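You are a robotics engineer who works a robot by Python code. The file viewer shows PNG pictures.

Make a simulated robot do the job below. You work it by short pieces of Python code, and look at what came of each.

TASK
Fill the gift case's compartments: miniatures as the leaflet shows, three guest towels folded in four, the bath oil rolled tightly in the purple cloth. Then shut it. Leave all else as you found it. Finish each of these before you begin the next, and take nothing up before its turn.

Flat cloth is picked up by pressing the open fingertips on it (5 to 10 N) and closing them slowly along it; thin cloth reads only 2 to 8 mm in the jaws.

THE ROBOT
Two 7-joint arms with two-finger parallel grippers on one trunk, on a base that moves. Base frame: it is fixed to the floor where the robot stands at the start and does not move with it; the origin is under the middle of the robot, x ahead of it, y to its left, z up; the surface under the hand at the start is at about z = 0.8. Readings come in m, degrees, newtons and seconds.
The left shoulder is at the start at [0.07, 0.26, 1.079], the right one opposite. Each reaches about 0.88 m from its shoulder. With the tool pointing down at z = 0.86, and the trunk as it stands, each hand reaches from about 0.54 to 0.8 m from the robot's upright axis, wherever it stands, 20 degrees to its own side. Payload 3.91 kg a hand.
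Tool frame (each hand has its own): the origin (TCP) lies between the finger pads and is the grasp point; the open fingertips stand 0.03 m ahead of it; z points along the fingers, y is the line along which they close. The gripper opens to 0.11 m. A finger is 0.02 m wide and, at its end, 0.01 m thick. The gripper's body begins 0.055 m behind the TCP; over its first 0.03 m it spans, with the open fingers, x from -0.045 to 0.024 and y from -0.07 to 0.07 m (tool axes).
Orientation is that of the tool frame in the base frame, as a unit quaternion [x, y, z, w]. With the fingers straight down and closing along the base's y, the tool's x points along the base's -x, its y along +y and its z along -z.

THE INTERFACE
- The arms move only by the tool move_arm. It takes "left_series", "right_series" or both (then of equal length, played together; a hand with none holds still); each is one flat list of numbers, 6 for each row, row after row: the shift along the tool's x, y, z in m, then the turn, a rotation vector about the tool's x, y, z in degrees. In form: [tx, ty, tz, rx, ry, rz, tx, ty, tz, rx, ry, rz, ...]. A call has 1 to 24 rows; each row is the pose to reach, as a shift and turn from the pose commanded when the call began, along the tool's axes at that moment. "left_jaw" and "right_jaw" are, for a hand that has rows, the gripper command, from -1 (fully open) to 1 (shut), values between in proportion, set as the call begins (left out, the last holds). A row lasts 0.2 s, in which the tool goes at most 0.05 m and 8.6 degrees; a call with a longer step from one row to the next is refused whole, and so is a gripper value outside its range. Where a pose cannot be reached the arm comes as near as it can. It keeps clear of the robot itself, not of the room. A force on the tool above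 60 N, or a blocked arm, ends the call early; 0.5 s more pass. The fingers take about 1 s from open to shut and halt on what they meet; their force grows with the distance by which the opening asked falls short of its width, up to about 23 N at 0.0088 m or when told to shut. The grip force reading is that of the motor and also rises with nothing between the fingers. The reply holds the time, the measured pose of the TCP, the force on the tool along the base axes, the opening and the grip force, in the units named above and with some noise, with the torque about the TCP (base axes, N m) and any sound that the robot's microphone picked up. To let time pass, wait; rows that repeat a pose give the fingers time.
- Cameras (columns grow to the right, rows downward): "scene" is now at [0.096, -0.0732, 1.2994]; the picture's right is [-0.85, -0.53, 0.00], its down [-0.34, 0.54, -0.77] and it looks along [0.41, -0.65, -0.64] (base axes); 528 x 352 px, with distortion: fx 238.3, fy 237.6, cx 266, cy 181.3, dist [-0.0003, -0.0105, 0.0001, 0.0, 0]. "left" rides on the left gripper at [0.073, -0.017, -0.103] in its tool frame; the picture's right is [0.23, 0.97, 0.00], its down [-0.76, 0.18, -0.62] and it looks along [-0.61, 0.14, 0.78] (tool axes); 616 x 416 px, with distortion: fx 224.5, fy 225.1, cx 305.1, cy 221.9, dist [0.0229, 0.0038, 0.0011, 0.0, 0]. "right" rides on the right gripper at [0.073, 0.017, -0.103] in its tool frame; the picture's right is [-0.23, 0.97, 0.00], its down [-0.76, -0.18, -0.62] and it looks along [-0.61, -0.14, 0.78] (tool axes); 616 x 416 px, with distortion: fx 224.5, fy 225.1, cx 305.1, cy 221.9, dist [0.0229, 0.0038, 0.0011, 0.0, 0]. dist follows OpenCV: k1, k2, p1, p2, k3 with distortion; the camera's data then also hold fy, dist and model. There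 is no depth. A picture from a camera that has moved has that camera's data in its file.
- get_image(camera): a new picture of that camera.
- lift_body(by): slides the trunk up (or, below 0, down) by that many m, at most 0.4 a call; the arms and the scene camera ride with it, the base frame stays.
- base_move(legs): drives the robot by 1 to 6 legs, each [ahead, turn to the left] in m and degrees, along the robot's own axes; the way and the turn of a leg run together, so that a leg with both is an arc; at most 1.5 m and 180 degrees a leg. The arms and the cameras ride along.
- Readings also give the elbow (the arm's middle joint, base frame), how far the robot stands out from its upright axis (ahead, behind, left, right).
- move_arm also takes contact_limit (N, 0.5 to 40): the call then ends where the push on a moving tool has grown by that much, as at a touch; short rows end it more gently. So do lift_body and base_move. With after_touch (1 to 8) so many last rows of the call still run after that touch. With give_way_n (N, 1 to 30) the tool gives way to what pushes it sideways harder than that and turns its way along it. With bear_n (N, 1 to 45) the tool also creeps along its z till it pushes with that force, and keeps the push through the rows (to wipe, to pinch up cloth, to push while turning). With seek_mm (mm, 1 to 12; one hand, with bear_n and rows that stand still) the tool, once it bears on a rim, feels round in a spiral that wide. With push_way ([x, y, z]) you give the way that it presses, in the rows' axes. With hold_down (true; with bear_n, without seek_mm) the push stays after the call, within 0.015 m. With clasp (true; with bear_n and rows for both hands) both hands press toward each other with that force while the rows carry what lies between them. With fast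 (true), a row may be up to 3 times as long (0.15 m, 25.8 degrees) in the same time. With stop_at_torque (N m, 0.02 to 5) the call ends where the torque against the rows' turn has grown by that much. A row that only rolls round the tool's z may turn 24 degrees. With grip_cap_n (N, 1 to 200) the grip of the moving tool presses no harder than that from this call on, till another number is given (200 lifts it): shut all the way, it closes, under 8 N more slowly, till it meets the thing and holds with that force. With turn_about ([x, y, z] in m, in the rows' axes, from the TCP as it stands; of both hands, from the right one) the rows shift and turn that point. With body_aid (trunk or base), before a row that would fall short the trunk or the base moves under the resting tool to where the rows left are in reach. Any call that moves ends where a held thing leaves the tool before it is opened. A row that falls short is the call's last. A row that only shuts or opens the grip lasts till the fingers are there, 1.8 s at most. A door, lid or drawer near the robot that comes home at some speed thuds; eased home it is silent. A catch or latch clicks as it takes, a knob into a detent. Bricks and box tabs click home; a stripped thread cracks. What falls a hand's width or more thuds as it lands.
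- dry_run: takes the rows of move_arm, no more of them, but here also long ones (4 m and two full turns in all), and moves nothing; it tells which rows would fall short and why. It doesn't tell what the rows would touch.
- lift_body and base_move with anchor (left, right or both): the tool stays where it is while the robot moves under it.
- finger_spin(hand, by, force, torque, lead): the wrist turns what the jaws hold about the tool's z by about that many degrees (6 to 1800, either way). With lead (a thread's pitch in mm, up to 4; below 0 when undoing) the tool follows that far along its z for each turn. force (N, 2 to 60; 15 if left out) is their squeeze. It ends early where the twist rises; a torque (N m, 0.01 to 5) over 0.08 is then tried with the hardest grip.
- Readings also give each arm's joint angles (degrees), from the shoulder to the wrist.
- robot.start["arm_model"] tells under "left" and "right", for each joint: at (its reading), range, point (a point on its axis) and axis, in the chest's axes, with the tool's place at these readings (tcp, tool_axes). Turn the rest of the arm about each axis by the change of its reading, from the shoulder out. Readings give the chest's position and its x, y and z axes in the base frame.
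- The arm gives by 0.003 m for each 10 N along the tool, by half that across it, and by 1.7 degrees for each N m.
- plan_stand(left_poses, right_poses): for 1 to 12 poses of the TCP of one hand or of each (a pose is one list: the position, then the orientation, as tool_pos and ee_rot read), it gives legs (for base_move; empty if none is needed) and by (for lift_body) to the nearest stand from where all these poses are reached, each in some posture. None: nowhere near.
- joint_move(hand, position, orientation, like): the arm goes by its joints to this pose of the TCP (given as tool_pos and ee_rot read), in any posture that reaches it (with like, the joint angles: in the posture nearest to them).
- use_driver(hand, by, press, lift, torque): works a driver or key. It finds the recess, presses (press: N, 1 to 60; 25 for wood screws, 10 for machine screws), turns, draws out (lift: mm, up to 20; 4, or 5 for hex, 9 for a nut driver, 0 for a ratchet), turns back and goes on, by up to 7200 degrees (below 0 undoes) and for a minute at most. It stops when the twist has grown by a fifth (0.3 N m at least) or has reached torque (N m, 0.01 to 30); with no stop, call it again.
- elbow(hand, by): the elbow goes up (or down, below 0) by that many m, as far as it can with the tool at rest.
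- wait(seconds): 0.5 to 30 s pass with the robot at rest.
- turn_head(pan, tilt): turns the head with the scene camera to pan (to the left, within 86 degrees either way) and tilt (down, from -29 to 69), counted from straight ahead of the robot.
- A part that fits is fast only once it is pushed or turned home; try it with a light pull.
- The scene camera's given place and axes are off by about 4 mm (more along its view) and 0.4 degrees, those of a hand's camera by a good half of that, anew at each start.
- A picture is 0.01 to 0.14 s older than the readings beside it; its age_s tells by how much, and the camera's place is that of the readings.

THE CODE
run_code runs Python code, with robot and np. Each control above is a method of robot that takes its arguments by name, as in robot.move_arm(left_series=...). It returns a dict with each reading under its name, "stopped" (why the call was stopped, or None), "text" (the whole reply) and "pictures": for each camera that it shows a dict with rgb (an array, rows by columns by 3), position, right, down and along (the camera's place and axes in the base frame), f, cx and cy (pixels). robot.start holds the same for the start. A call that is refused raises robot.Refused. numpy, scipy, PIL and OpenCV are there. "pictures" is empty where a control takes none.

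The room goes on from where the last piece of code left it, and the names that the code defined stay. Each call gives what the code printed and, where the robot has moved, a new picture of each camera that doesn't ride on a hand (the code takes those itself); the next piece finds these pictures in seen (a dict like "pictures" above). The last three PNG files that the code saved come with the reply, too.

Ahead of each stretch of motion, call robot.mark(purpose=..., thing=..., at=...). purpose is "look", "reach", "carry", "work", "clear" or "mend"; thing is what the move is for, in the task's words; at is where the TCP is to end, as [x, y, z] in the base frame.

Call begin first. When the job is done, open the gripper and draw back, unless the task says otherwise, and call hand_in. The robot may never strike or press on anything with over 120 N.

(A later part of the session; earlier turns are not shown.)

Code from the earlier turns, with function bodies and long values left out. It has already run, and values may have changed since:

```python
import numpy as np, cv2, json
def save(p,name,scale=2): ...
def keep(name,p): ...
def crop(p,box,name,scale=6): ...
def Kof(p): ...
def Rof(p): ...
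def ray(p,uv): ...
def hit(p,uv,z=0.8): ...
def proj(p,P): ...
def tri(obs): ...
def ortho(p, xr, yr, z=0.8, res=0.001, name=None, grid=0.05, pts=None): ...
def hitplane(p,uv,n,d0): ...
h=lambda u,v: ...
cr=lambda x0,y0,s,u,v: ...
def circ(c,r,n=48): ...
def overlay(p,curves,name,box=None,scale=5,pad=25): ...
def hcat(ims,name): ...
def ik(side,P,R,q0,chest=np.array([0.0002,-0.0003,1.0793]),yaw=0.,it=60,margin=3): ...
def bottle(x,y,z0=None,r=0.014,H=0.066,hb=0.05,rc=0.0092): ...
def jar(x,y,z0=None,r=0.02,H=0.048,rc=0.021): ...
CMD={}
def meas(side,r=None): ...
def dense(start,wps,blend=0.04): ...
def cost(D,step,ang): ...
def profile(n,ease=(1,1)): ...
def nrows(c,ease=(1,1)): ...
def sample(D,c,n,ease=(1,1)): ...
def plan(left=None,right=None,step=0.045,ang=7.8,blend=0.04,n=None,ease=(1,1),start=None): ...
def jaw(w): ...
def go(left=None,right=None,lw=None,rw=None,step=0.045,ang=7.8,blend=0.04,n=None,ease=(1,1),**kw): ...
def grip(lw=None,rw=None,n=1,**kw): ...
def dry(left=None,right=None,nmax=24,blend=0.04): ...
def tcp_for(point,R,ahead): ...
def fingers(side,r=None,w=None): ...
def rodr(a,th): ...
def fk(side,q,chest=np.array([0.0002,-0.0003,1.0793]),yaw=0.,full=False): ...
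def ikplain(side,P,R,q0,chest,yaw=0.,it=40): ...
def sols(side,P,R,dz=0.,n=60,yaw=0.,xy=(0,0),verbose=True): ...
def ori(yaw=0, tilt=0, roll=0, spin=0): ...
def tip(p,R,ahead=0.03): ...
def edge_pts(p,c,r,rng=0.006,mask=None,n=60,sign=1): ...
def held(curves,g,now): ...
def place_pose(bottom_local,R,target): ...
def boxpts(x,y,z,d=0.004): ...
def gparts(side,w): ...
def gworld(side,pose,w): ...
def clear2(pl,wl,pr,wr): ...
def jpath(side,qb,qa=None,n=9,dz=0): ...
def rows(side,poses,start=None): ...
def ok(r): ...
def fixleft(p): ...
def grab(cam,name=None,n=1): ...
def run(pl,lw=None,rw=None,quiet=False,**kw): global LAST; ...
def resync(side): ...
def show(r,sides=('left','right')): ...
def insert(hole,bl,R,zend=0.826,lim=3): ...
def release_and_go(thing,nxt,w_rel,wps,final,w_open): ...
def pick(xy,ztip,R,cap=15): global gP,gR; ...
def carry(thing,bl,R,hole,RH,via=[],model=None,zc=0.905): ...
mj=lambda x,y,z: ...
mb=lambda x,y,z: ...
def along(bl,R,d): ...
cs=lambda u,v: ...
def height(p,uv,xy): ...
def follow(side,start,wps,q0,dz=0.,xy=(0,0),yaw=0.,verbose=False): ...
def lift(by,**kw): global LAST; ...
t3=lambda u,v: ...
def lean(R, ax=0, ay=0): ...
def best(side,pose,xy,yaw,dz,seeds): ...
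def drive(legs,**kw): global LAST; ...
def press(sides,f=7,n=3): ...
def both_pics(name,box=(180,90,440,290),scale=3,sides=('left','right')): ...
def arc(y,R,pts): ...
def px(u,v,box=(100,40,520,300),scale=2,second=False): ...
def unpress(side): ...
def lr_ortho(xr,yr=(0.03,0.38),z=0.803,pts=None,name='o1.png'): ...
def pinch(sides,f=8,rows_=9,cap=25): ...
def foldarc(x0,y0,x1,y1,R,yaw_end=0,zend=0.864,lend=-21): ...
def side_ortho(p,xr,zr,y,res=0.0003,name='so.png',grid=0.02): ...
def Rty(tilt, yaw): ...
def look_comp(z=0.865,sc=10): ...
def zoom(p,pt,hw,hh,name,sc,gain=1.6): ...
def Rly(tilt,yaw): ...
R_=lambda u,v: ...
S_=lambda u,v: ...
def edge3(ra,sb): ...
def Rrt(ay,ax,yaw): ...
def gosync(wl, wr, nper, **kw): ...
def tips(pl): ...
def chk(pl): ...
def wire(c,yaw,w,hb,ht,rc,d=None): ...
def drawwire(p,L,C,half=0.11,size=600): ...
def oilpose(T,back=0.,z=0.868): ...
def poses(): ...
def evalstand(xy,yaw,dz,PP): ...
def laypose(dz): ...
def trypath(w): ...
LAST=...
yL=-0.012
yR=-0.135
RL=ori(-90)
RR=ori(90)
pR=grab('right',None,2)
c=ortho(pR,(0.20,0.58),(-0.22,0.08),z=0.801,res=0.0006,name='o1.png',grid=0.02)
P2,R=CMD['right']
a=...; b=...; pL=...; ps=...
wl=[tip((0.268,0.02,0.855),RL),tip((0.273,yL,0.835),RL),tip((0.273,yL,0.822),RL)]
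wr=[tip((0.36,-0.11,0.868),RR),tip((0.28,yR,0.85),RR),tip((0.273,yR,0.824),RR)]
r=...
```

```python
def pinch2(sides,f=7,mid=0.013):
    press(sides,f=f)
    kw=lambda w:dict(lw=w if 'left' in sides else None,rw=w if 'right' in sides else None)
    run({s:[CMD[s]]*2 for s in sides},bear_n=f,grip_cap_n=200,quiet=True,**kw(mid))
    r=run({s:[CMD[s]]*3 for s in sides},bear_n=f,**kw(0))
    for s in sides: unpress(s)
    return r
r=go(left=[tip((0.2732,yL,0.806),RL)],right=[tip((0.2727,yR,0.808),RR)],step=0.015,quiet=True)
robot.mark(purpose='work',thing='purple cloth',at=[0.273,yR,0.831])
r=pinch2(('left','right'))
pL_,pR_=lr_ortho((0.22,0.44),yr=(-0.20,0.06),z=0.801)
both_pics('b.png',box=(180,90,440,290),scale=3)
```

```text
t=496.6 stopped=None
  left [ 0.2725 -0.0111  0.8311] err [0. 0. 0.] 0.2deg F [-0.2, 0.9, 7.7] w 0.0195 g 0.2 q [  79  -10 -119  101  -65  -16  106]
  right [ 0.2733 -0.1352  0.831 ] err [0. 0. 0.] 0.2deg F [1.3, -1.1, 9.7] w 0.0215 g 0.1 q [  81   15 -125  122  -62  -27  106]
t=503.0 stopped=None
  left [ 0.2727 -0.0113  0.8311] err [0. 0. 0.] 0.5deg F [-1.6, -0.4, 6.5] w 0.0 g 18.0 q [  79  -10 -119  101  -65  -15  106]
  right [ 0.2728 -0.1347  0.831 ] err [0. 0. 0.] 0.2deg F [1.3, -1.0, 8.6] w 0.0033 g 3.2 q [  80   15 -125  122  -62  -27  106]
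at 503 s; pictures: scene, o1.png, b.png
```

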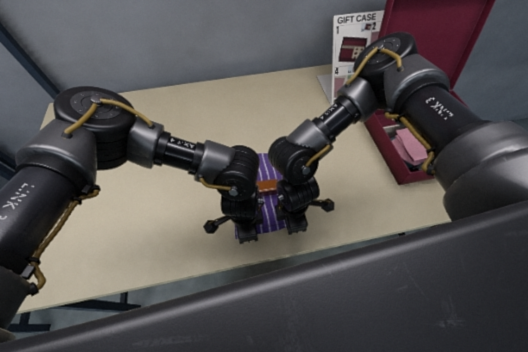

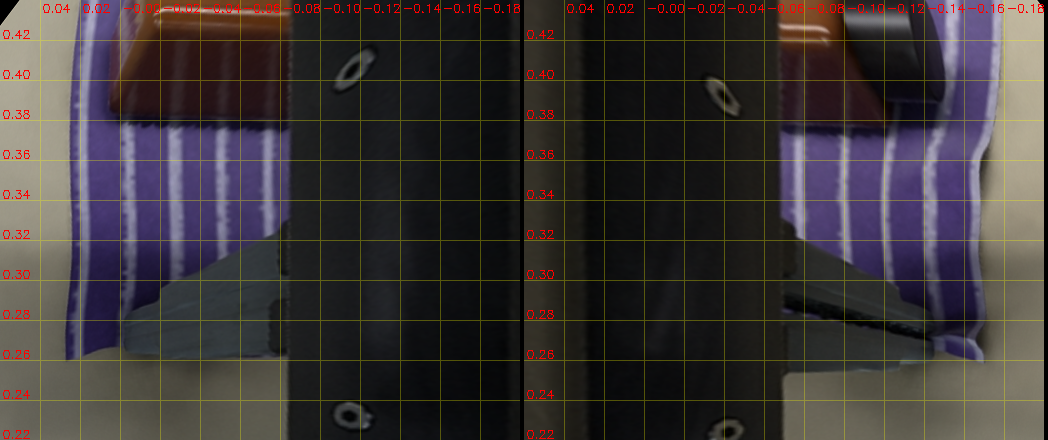

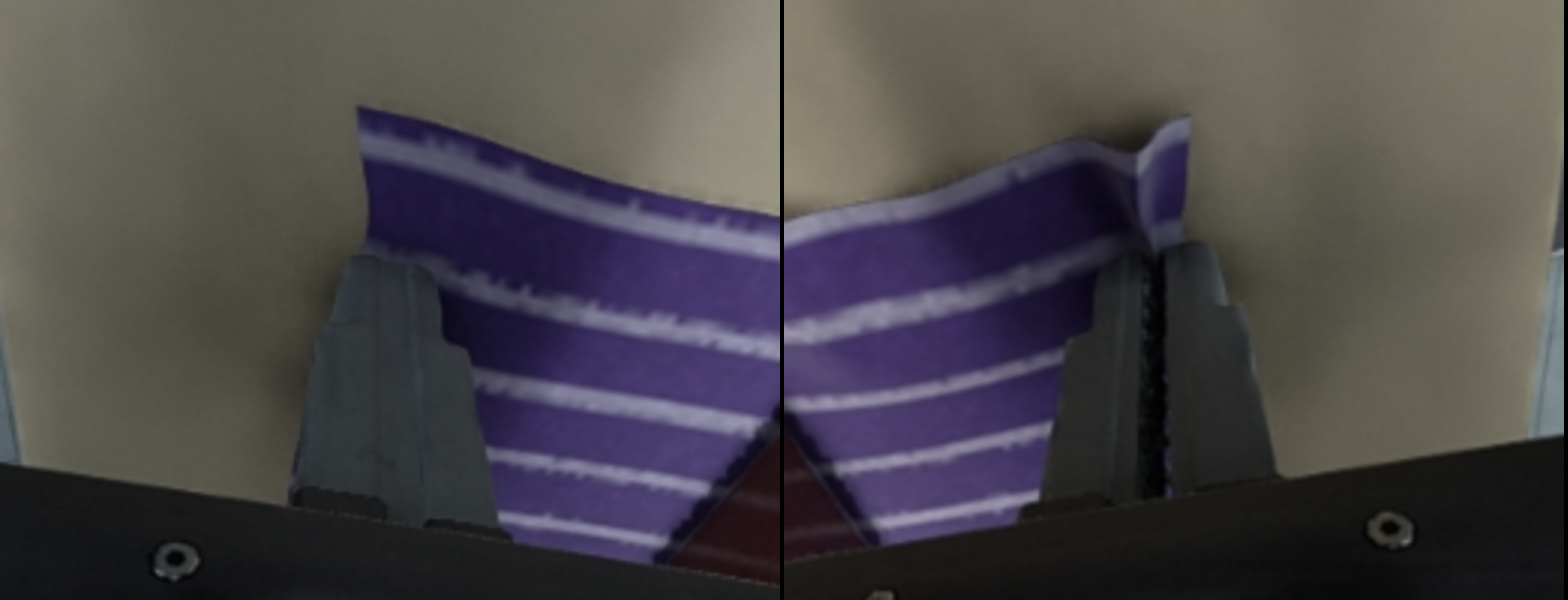

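```python
robot.mark(purpose='mend',thing='purple cloth',at=[0.279,yL,0.831])
Pr,Rr__=CMD['right']; CMD['right']=(Pr+np.array([0,0,0.003]),Rr__)
r=go(left=[tip((0.276,yL,0.812),RL)],right=[CMD['right']],n=2,rw=0.008,quiet=True)
r=grip(lw=0.027,rw=0,n=2)
pL_,pR_=lr_ortho((0.22,0.44),yr=(-0.20,0.06),z=0.801)
both_pics('b.png',box=(180,90,440,290),scale=3)
```

```text
t=505.8 stopped=None
  left [ 0.2768 -0.0123  0.841 ] err [ 0.8 -0.3 -1. ] 0.3deg F [-0.9, 0.1, 0.4] w 0.0271 g 0.1 q [  80  -10 -118  101  -66  -14  107]
  right [ 0.2737 -0.1348  0.8313] err [ 0.9 -0.1 -0.1] 0.2deg F [0.7, 0.2, 0.6] w 0.002 g 15.6 q [  80   15 -125  122  -62  -27  106]
at 506 s; pictures: scene, o1.png, b.png
```

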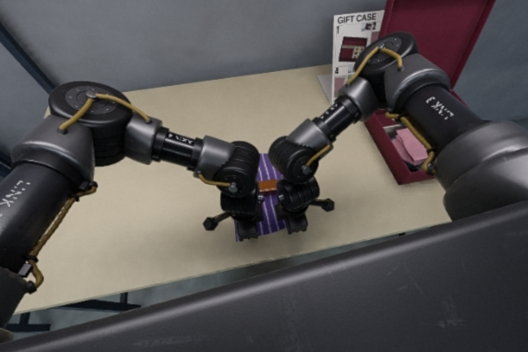

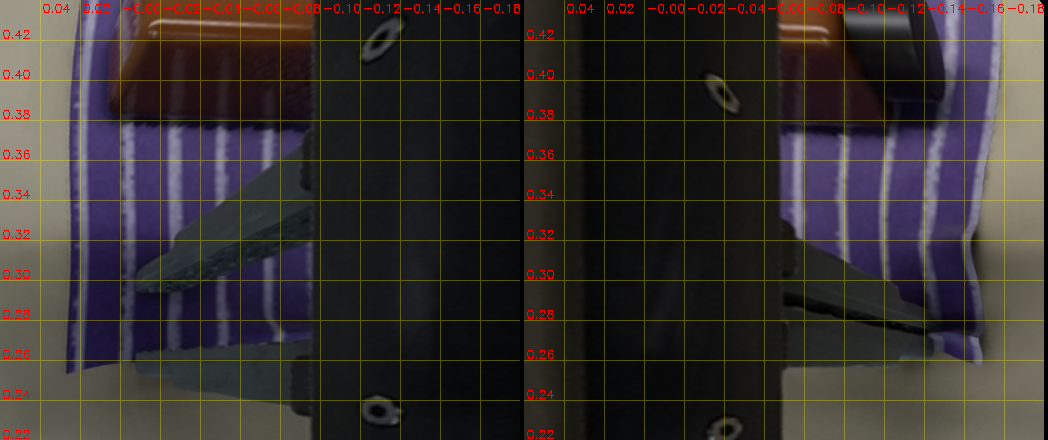

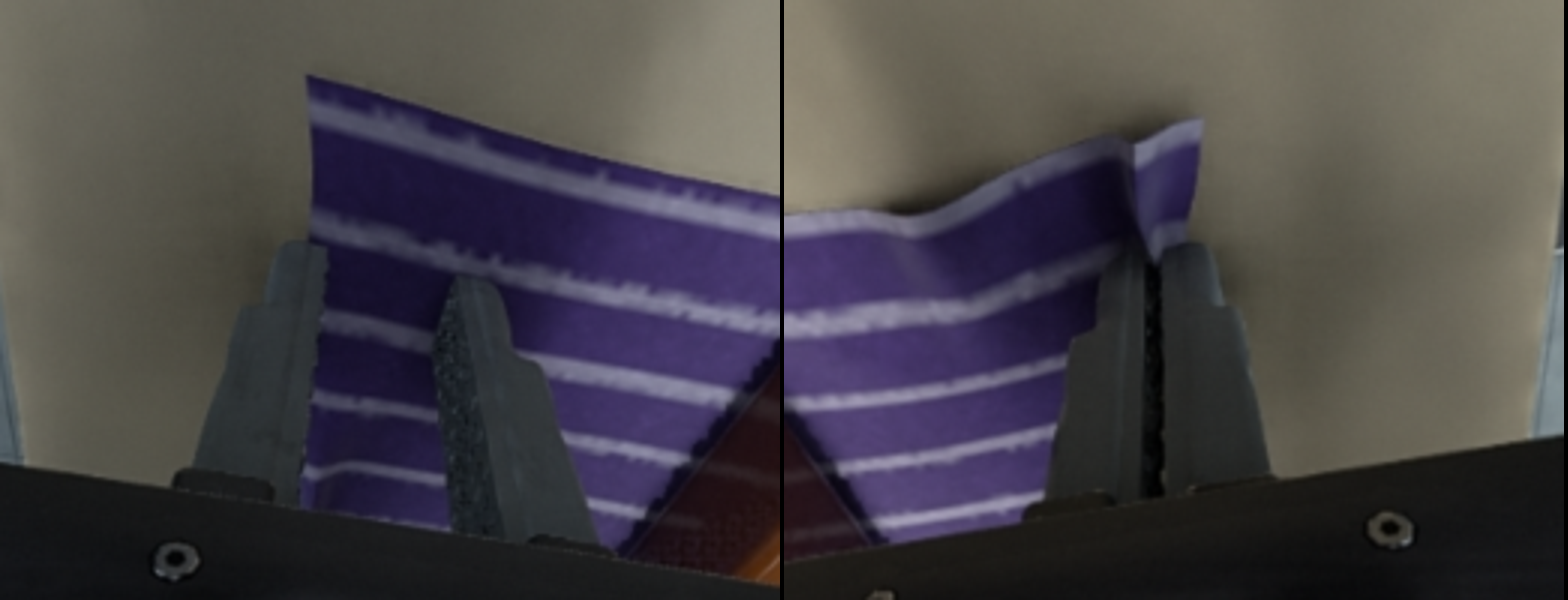

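```python
r=go(left=[tip((0.276,yL,0.804),RL)],step=0.01,quiet=True)
r=pinch(('left',),f=8,cap=25)
pL_,pR_=lr_ortho((0.22,0.44),yr=(-0.20,0.06),z=0.801)
both_pics('b.png',box=(180,90,440,290),scale=3); print(LAST['right_gripper_width'],LAST['right_grasp_force'])
```

```text
t=507.3 stopped=None
  left [ 0.2765 -0.0113  0.831 ] err [0. 0. 0.] 0.3deg F [-0.7, 1.0, 9.6] w 0.0271 g 0.7 q [  79  -10 -119  100  -65  -15  105]
t=514.1 stopped=None
  left [ 0.2765 -0.0121  0.8311] err [0. 0. 0.] 0.4deg F [-0.7, 1.4, 6.8] w 0.0023 g 4.5 q [  79  -10 -119  100  -65  -15  105]
0.002 15.0
at 514 s; pictures: scene, o1.png, b.png
```

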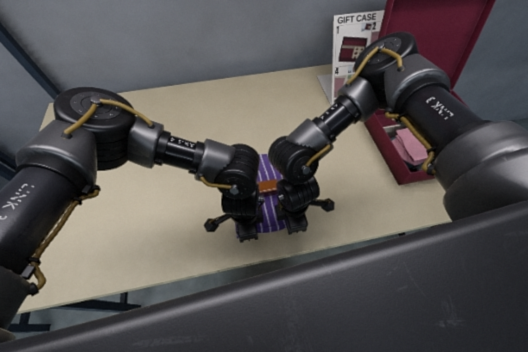

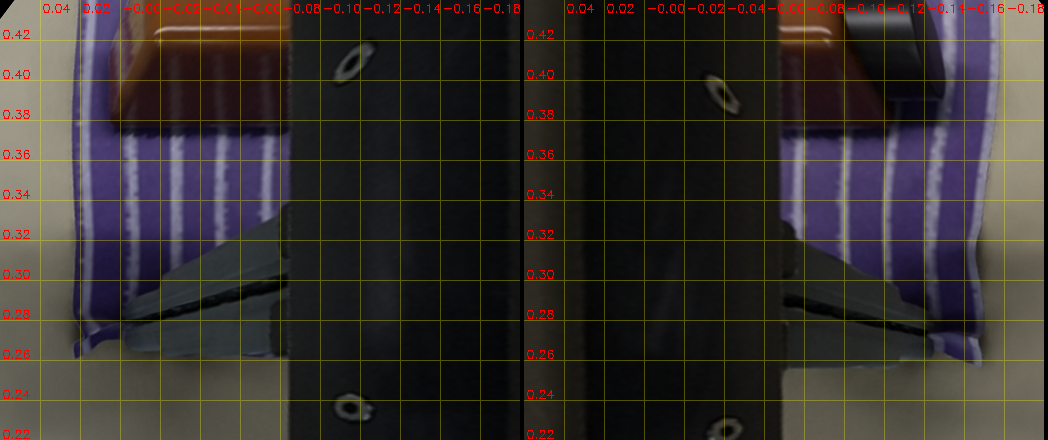

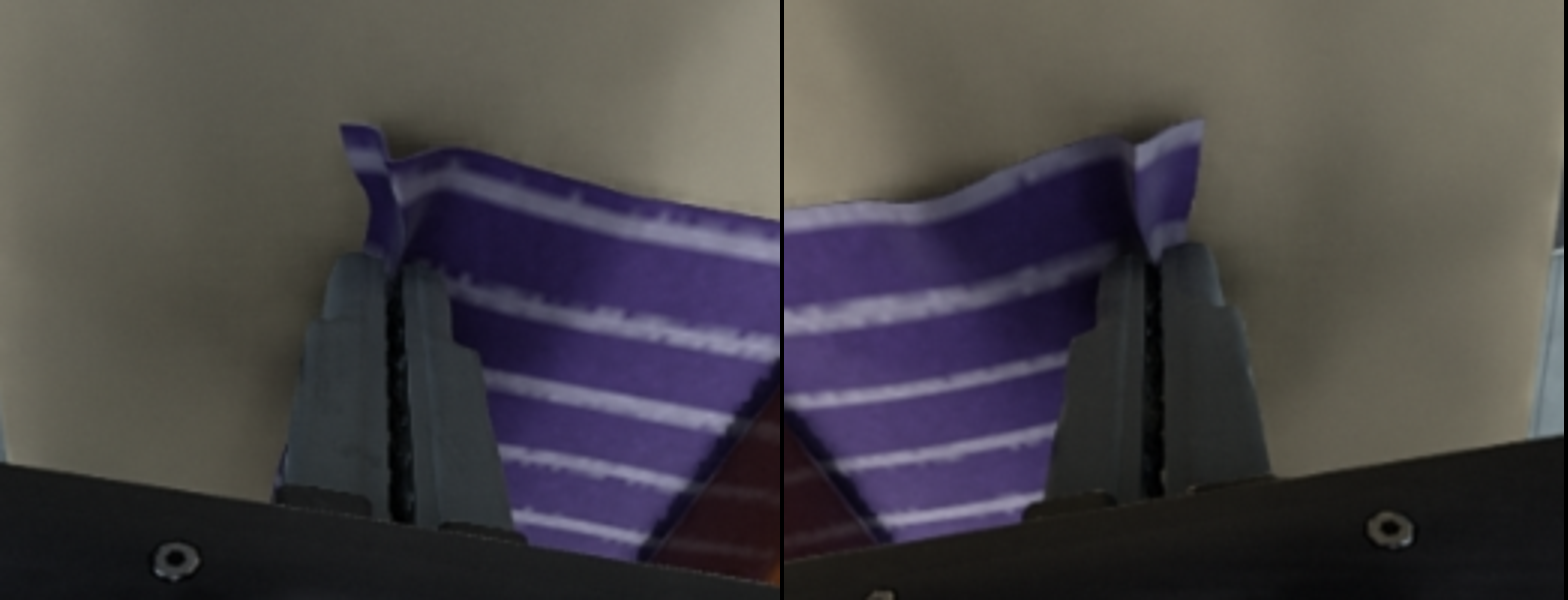

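```python
pts=[(0.258,0.808,0),(0.247,0.816,0),(0.256,0.843,0),(0.287,0.876,0),(0.335,0.894,0),(0.378,0.885,-3),(0.399,0.860,-8),(0.400,0.834,-12)]
wl=[tip((x+0.001,yL,z+0.001),lean(RL,a)) for x,z,a in pts]
wr=[tip((x,yR+0.001,z+0.003),lean(RR,a)) for x,z,a in pts]
pl=gosync(wl,wr,3); r=chk(pl)
if ok(r):
    robot.mark(purpose='work',thing='purple cloth',at=list(wr[-1][0]))
    r=run(pl)
    ps=grab('scene',None,3); zoom(ps,(0.40,-0.07,0.83),50,45,'c2.png',9,gain=1.1)
    pL_,pR_=lr_ortho((0.30,0.56),yr=(-0.20,0.06),z=0.801)
    both_pics('b.png',box=(140,40,480,300),scale=2)
```

```text
left max step 0.028 deg 2.0
right max step 0.028 deg 2.0
span [0.123 0.122 0.122 0.122 0.122 0.122 0.122 0.122 0.122 0.122 0.122 0.122 0.122 0.122 0.122 0.122 0.122 0.122 0.122 0.122 0.122 0.122 0.122 0.122]
every row is in reach
t=519.6 stopped=None
  left [ 0.4074 -0.0122  0.8657] err [ 0.2 -0.2  1.4] 0.3deg F [0.2, -0.3, 4.3] w 0.002 g 4.6 q [  86  -13 -123   67  -61   20   79]
  right [ 0.4068 -0.1342  0.8652] err [ 0.6 -0.2 -1.1] 0.5deg F [1.6, 0.6, 2.5] w 0.0017 g 15.4 q [  88   16 -121   92  -60    8   79]
at 520 s; pictures: scene, c2.png, o1.png, b.png
```

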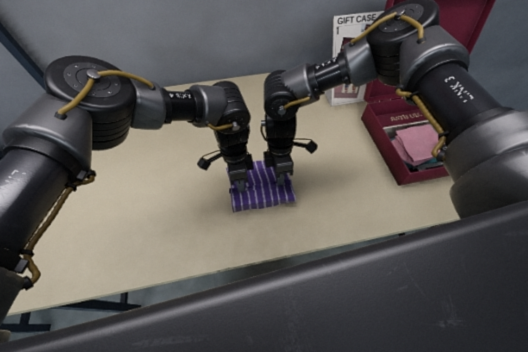

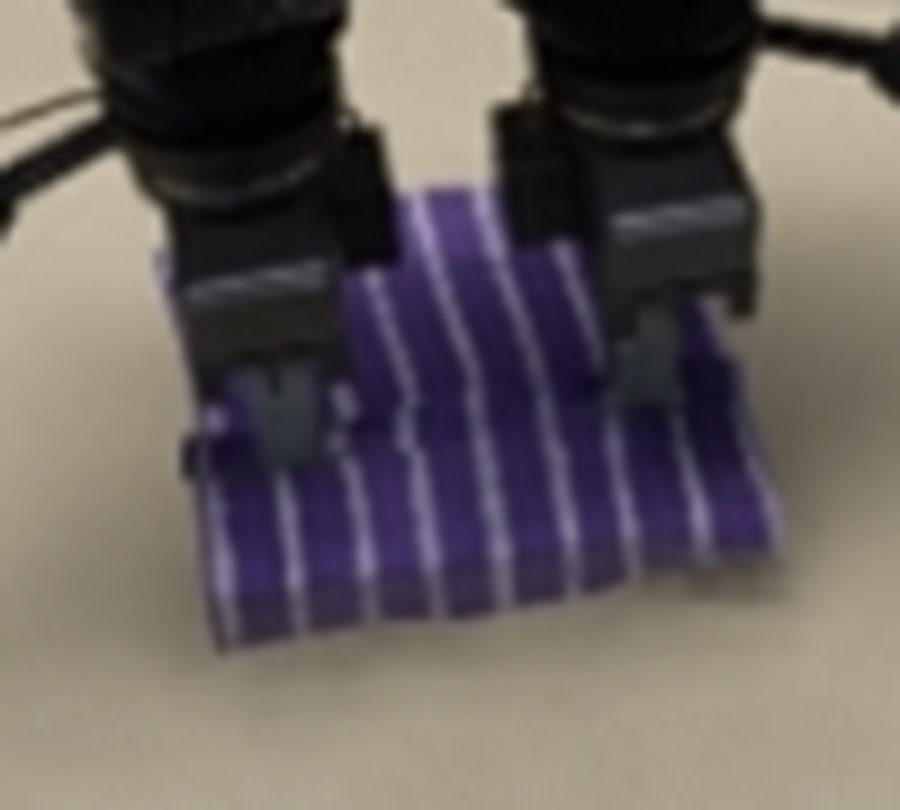

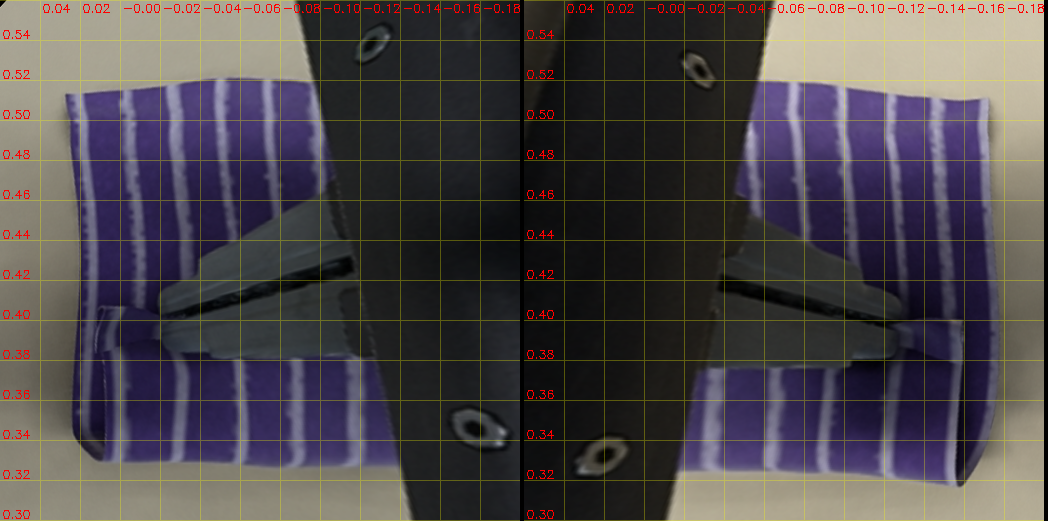

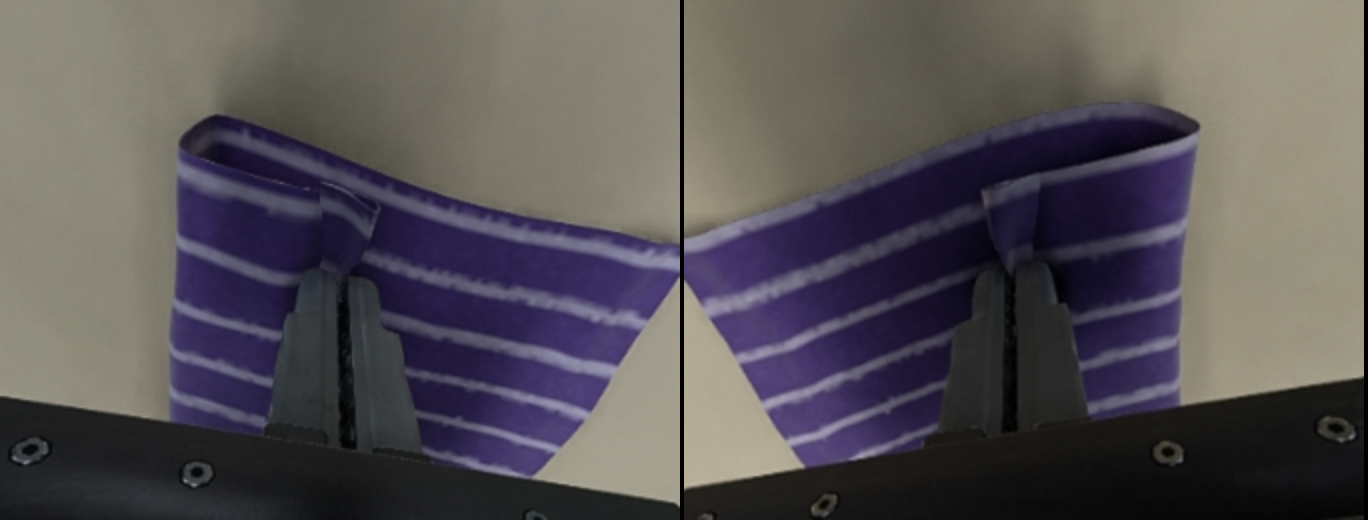

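```python
robot.mark(purpose='clear',thing='purple cloth',at=[0.46,yR,0.885])
grip(lw=0.011,rw=0.011,n=1,grip_cap_n=200)
both_pics('b0.png',box=(180,90,440,290),scale=3)
pts=[(0.414,0.836,-12),(0.432,0.846,-8),(0.455,0.85,-3)]
wl=[tip((x+0.001,yL,z+0.001),lean(RL,a)) for x,z,a in pts]
wr=[tip((x,yR+0.001,z+0.003),lean(RR,a)) for x,z,a in pts]
pl=gosync(wl,wr,2); r=chk(pl)
if ok(r):
    r=run(pl)
    ps=grab('scene',None,3); zoom(ps,(0.40,-0.07,0.83),50,45,'c2.png',9,gain=1.1)
    both_pics('b.png',box=(60,40,480,300),scale=2)
```

```text
t=520.7 stopped=None
  left [ 0.4079 -0.0125  0.8655] err [ 0.7 -0.5  1.2] 0.1deg F [-0.2, 0.3, 0.6] w 0.0112 g 0.0 q [  86  -13 -123   67  -61   20   79]
  right [ 0.4069 -0.1349  0.8635] err [ 0.7 -0.9 -2.8] 0.4deg F [0.5, 0.1, -0.3] w 0.0109 g 0.0 q [  87   16 -121   92  -60    8   79]
left max step 0.015 deg 3.7
right max step 0.015 deg 3.7
span [0.122 0.122 0.122 0.122 0.122 0.122]
every row is in reach
t=522.6 stopped=None
  left [ 0.4576 -0.0126  0.8807] err [ 0.  -0.6 -0.3] 0.1deg F [-0.5, 0.2, 0.4] w 0.0112 g 0.1 q [  88  -13 -124   64  -60   16   77]
  right [ 0.4569 -0.1352  0.8806] err [ 0.3 -1.2 -2.4] 0.2deg F [0.5, 0.1, -0.3] w 0.0109 g 0.1 q [  90   16 -121   90  -60    3   77]
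at 523 s; pictures: scene, b0.png, c2.png, b.png
```

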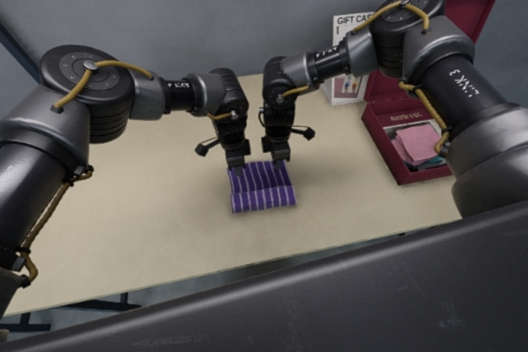

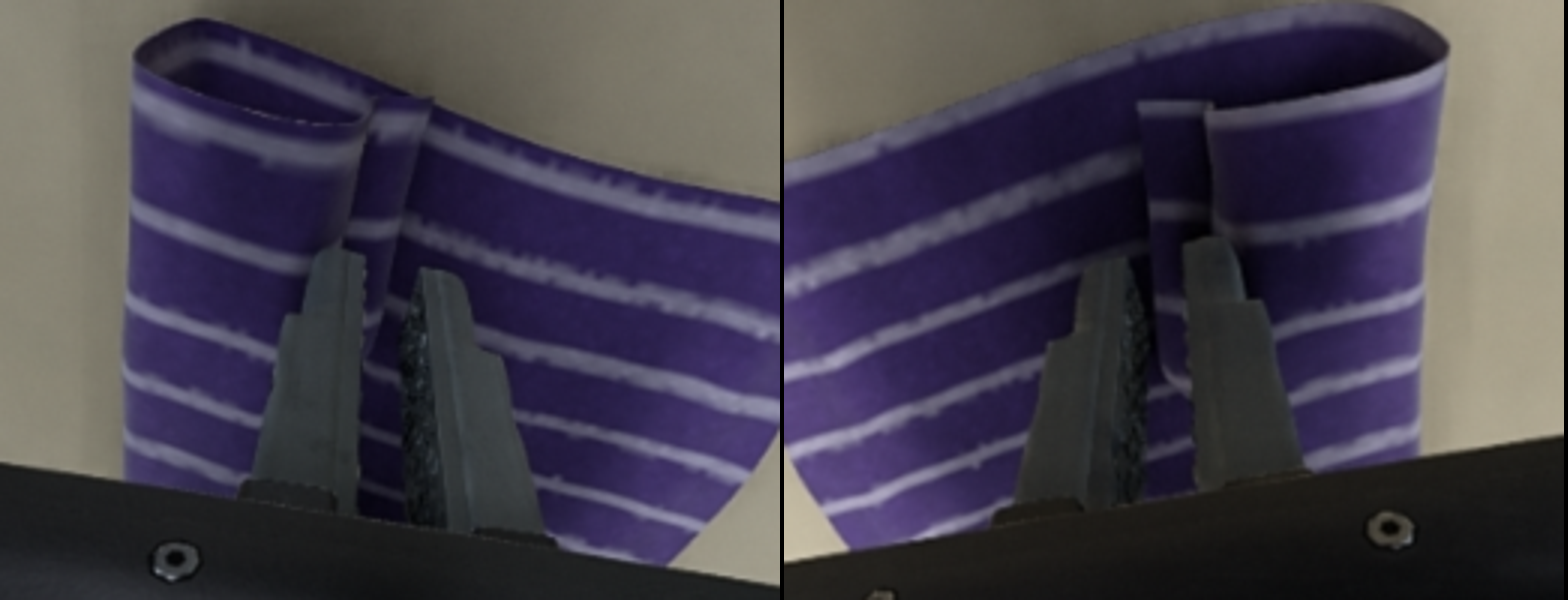

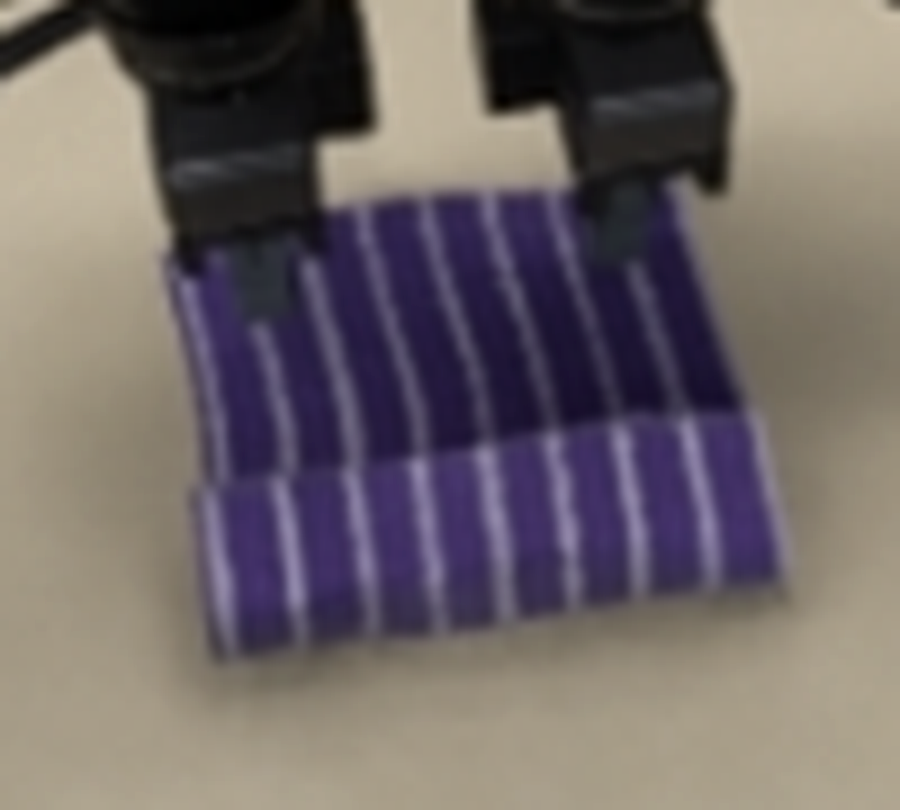

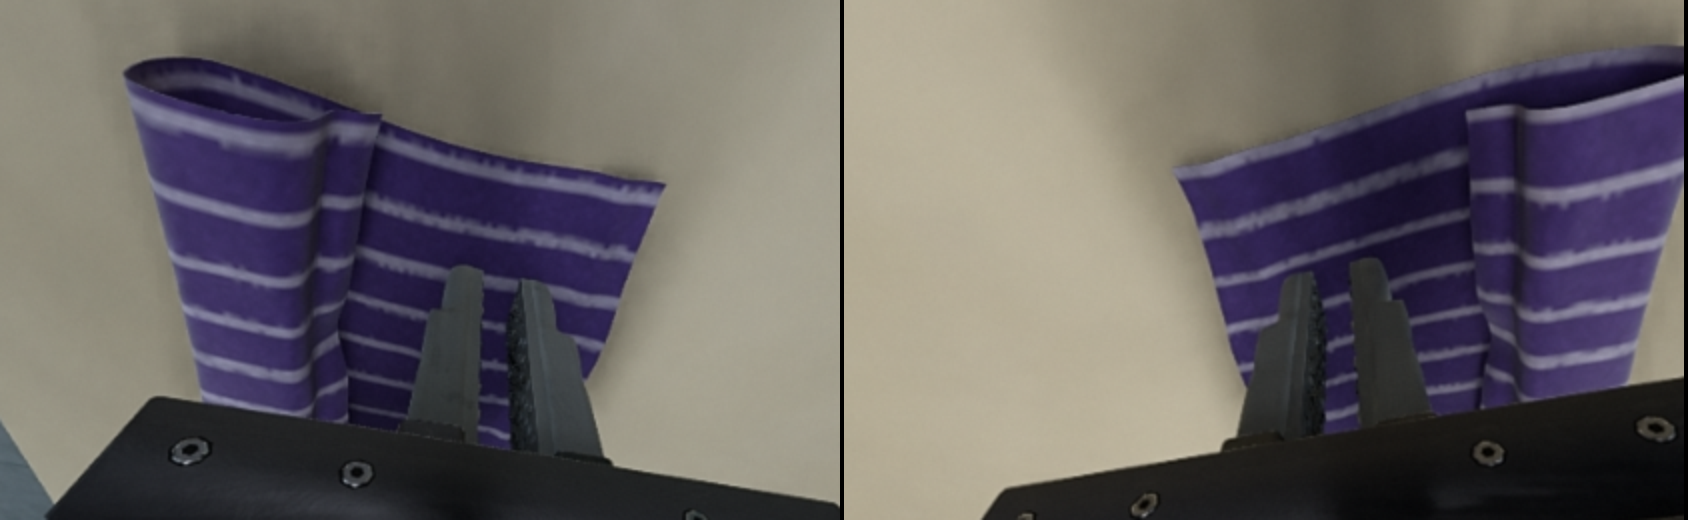

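```python
pL_,pR_=lr_ortho((0.30,0.56),yr=(-0.20,0.06),z=0.802)
lr_ortho((0.30,0.56),yr=(-0.20,0.06),z=0.841,name='o2.png');
```

```text
at 523 s; pictures: o1.png, o2.png
```

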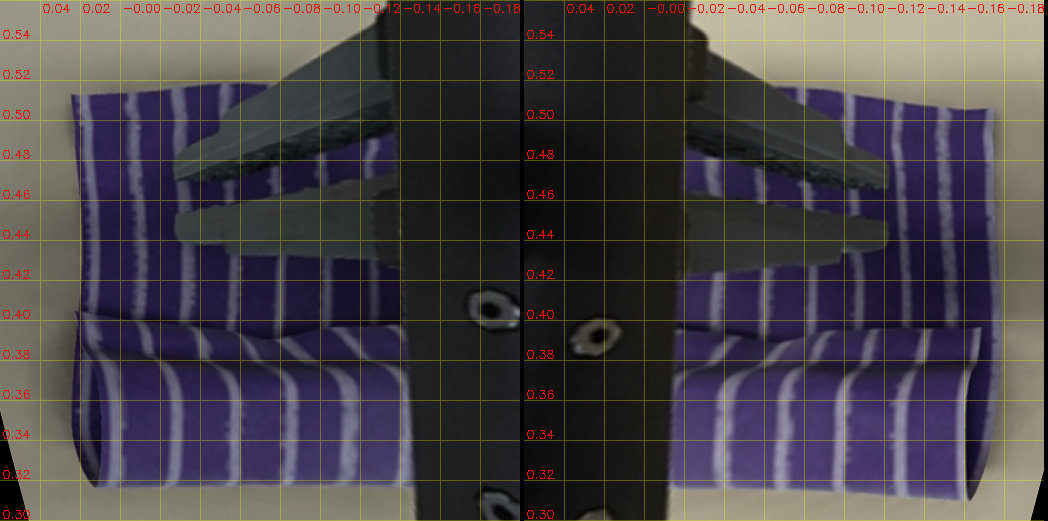

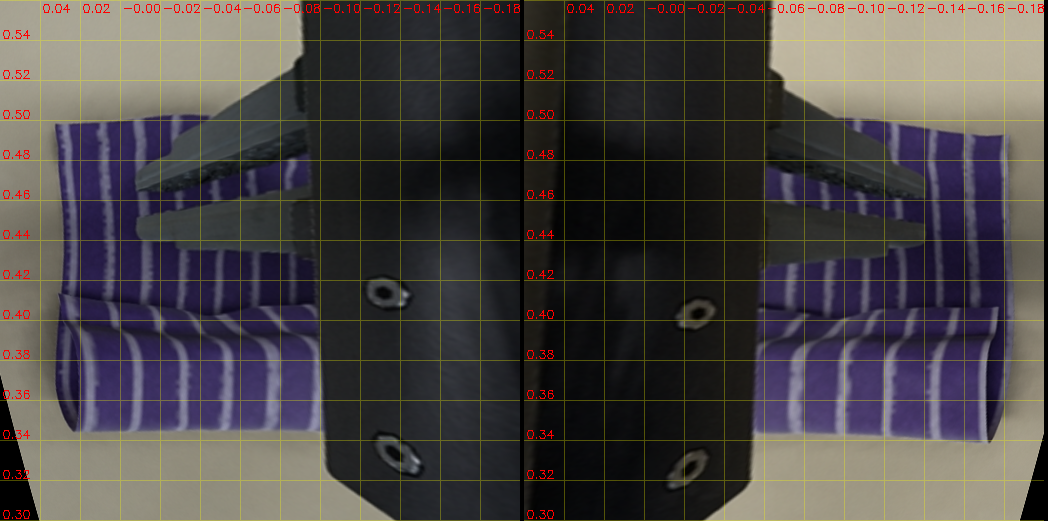

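```python
robot.mark(purpose='reach',thing='purple cloth',at=[0.4875,yR,0.831])
wl=[tip((0.494,yL,0.835),RL),tip((0.4945,yL,0.805),RL)]
wr=[tip((0.487,yR+0.001,0.837),RR),tip((0.4875,yR+0.001,0.807),RR)]
r=go(left=wl,right=wr,lw=0.027,rw=0.027,step=0.018,blend=0.015)
robot.mark(purpose='work',thing='purple cloth',at=[0.4875,yR,0.831])
r=pinch(('left','right'),f=8,cap=25)
pL_,pR_=lr_ortho((0.30,0.56),yr=(-0.20,0.06),z=0.802)
both_pics('b.png',box=(60,40,480,300),scale=2)
```

```text
t=524.2 stopped=None
  left [ 0.4947 -0.0122  0.8343] err [ 0.2 -0.2 -0.7] 0.2deg F [-1.0, -0.2, 0.6] w 0.0271 g 0.1 q [  79  -18 -124   43  -61   14   64]
  right [ 0.4884 -0.1349  0.8344] err [ 0.9 -0.9 -2.6] 0.2deg F [0.6, -0.2, 0.0] w 0.0267 g 0.0 q [  85   13 -123   78  -56    1   70]
t=525.3 stopped=None
  left [ 0.4942 -0.0125  0.831 ] err [0. 0. 0.] 0.1deg F [-1.2, 1.2, 7.9] w 0.0271 g 0.1 q [  79  -18 -124   41  -60   15   63]
  right [ 0.4882 -0.1348  0.831 ] err [0. 0. 0.] 0.3deg F [0.7, -1.2, 9.7] w 0.0267 g 0.0 q [  84   13 -123   78  -55    1   70]
t=532.0 stopped=None
  left [ 0.4942 -0.0127  0.831 ] err [0. 0. 0.] 0.3deg F [-0.2, -0.8, 6.2] w 0.0017 g 23.1 q [  79  -18 -124   42  -61   14   63]
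  right [ 0.487  -0.1342  0.831 ] err [0. 0. 0.] 0.4deg F [-0.7, -0.5, 8.2] w 0.0026 g 2.4 q [  84   13 -123   78  -55    1   70]
at 532 s; pictures: scene, o1.png, b.png
```

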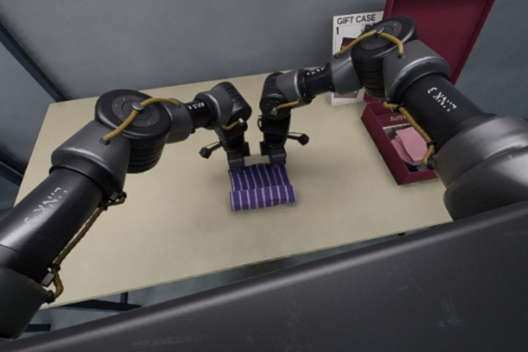

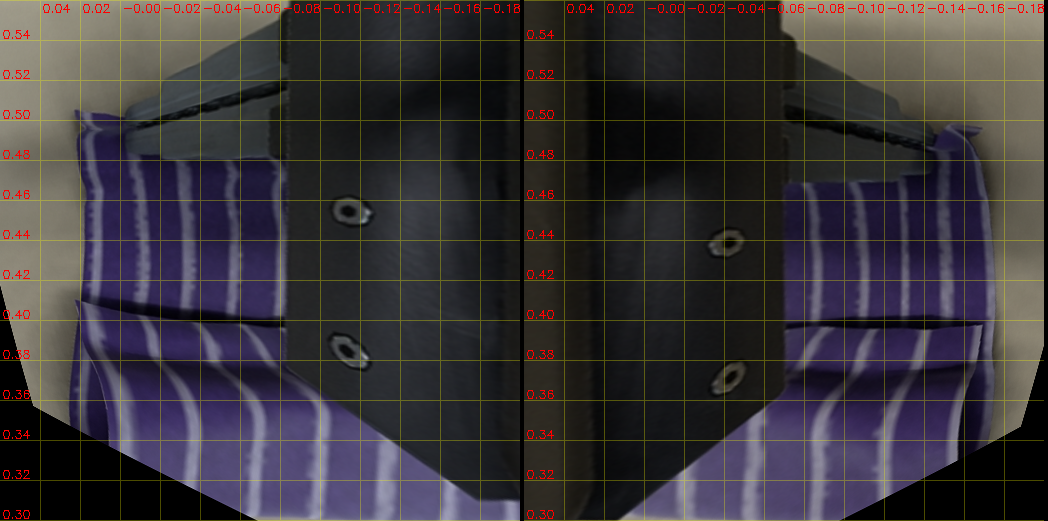

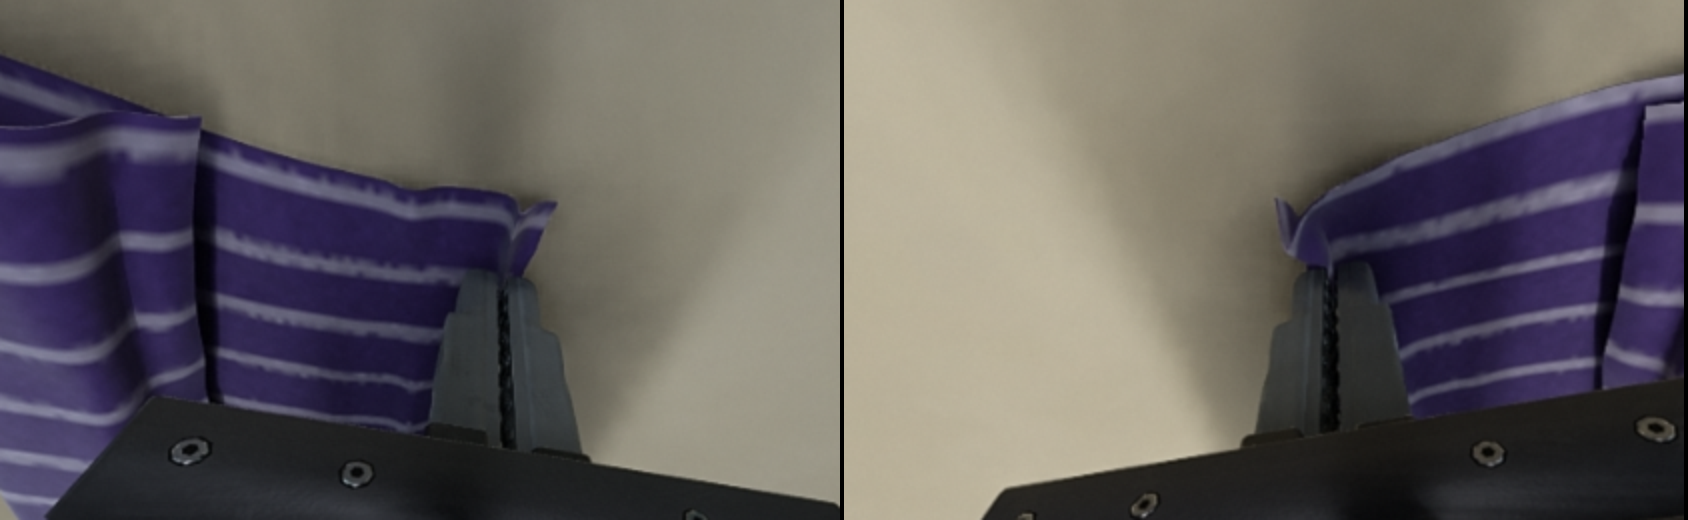

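```python
Pr,Rr__=CMD['right']; CMD['right']=(Pr+np.array([0,0,0.003]),Rr__)
grip(rw=0.008,n=1,grip_cap_n=200,quiet=True)
r=grip(rw=0,n=2)
pts=[(0.481,0.830,0),(0.461,0.865,2),(0.425,0.888,5),(0.388,0.894,8),(0.358,0.884,12),(0.339,0.860,16),(0.335,0.837,18)]
ex=[(0.005,0.001),(0.004,0.003),(0.002,0.004),(0,0.004),(-0.002,0.004),(-0.003,0.001),(-0.002,-0.002)]
wl=[tip((x+e[0],yL,z+e[1]+0.001),lean(RL,a,-a*0.2)) for (x,z,a),e in zip(pts,ex)]
wr=[tip((x,yR+0.001,z+0.003),lean(RR,a)) for x,z,a in pts]
pl=gosync(wl,wr,3); r2=chk(pl)
if ok(r2) and r['right_gripper_width']>0.001:
    robot.mark(purpose='work',thing='purple cloth',at=list(wr[-1][0]))
    r=run(pl)
    ps=grab('scene',None,3); zoom(ps,(0.37,-0.07,0.83),50,45,'c2.png',9,gain=1.1)
    pL_,pR_=lr_ortho((0.28,0.46),yr=(-0.20,0.06),z=0.841)
    both_pics('b.png',box=(140,40,480,300),scale=2)
```

```text
t=534.5 stopped=None
  right [ 0.4868 -0.134   0.8312] err [-0.2  0.2 -0.3] 0.5deg F [0.7, 0.1, 1.2] w 0.002 g 15.1 q [  84   14 -122   78  -55    0   70]
left max step 0.024 deg 2.1
right max step 0.022 deg 2.0
span [0.122 0.122 0.122 0.122 0.122 0.122 0.122 0.122 0.122 0.122 0.122 0.122 0.122 0.122 0.122 0.122 0.122 0.122 0.122 0.122 0.122]
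every row is in reach
t=539.0 stopped=None
  left [ 0.3236 -0.0093  0.8627] err [-0.1  0.8 -1.8] 0.2deg F [-0.7, -1.9, 1.1] w 0.0017 g 23.0 q [  81   -9 -117  106  -71  -34  111]
  right [ 0.3262 -0.134   0.8663] err [ 0.5  0.  -2.2] 0.4deg F [-0.9, 1.0, 7.7] w 0.002 g 14.4 q [  84   11 -126  126  -71  -42  119]
at 539 s; pictures: scene, c2.png, o1.png, b.png
```

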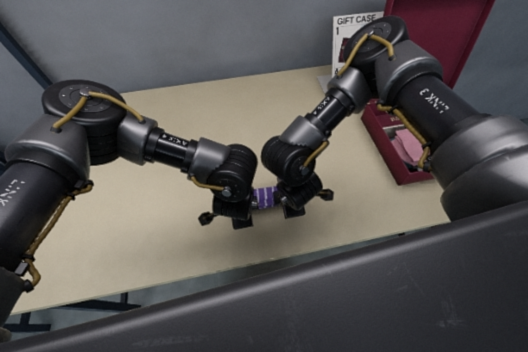

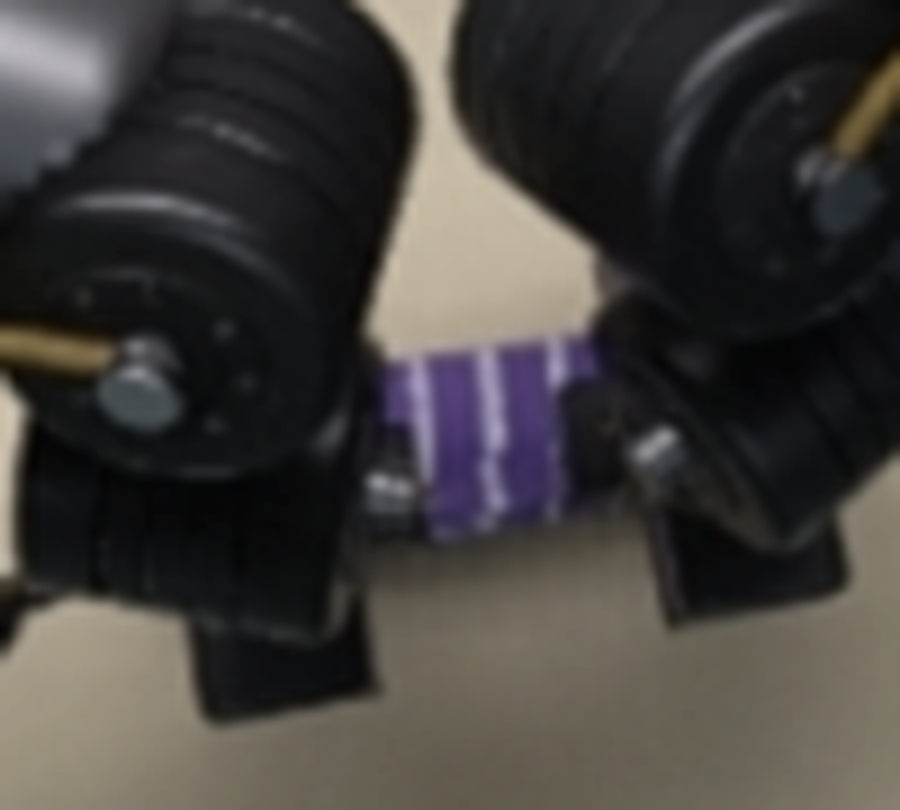

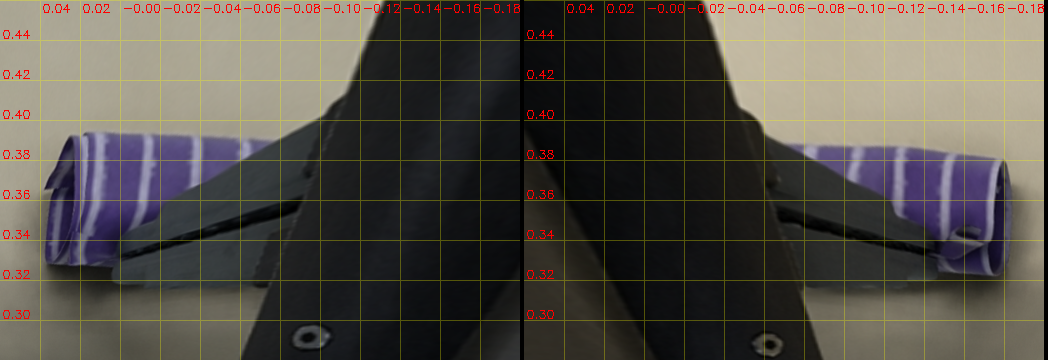

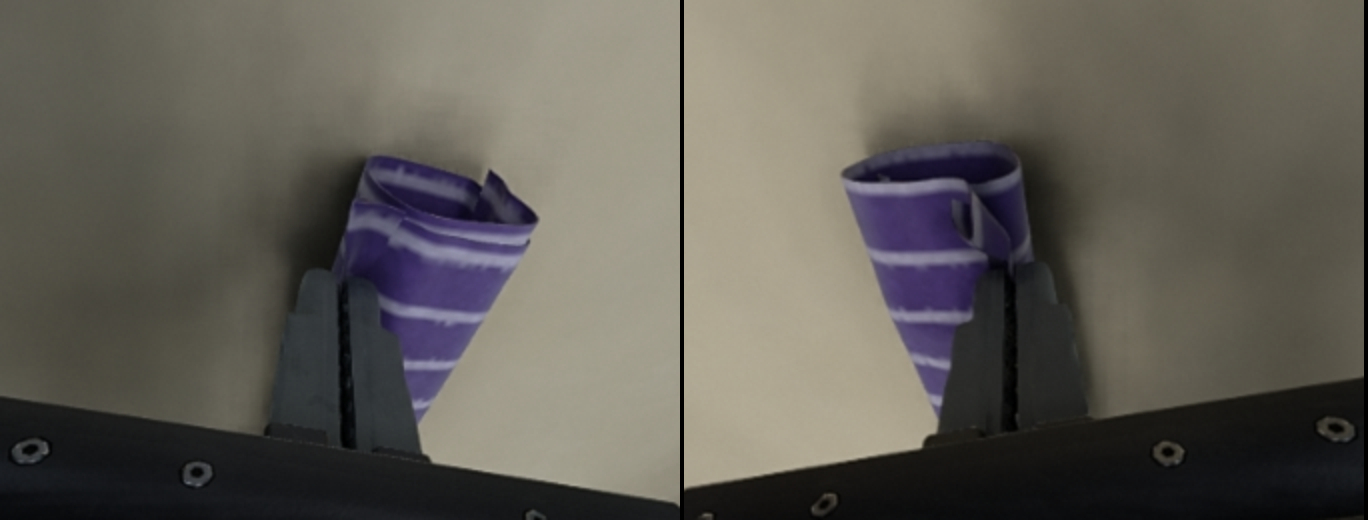

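```python
robot.mark(purpose='clear',thing='purple cloth',at=[0.29,yR,0.90])
grip(lw=0.011,rw=0.011,n=1,grip_cap_n=200)
both_pics('b0.png',box=(180,90,440,290),scale=3)
wl=[tip((0.315,yL,0.838),lean(RL,18,-4)),tip((0.295,0.03,0.855),lean(RL,10,-14)),tip((0.33,0.09,0.865),lean(RL,3,-28)),tip((0.372,0.11,0.86),lean(RL,0,-35))]
wr=[tip((0.318,yR,0.842),lean(RR,18)),tip((0.303,yR-0.008,0.855),lean(RR,12,3)),tip((0.315,-0.175,0.875),lean(RR,5,10)),tip((0.35,-0.20,0.885),lean(RR,0,15))]
pl=gosync(wl,wr,3); r=chk(pl)
if ok(r):
    r=run(pl)
    ps=grab('scene',None,3); zoom(ps,(0.37,-0.07,0.83),45,35,'c2.png',10,gain=1.1)
    out=both_pics('b.png',box=(180,60,440,290),scale=3)
```

```text
t=540.5 stopped=None
  left [ 0.324  -0.0095  0.8625] err [ 0.3  0.6 -2. ] 0.1deg F [-0.5, -0.1, 1.0] w 0.0106 g 0.1 q [  81   -9 -117  106  -71  -34  111]
  right [ 0.3263 -0.1339  0.867 ] err [ 0.6  0.1 -1.5] 0.4deg F [0.2, -0.2, 0.6] w 0.0109 g 0.0 q [  84   11 -126  126  -71  -42  119]
left max step 0.041 deg 8.9
right max step 0.023 deg 5.3
span [0.121 0.119 0.119 0.123 0.139 0.173 0.222 0.265 0.289 0.301 0.307 0.312]
every row is in reach
Traceback (most recent call last):
  File "code176", line 8, in <module>
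    r=run(pl)
  File "code25", line 11, in run
    r=robot.move_arm(**args); LAST=r
Refused: row 7 steps farther than a row can; nothing moved
at 541 s; pictures: scene, b0.png
```

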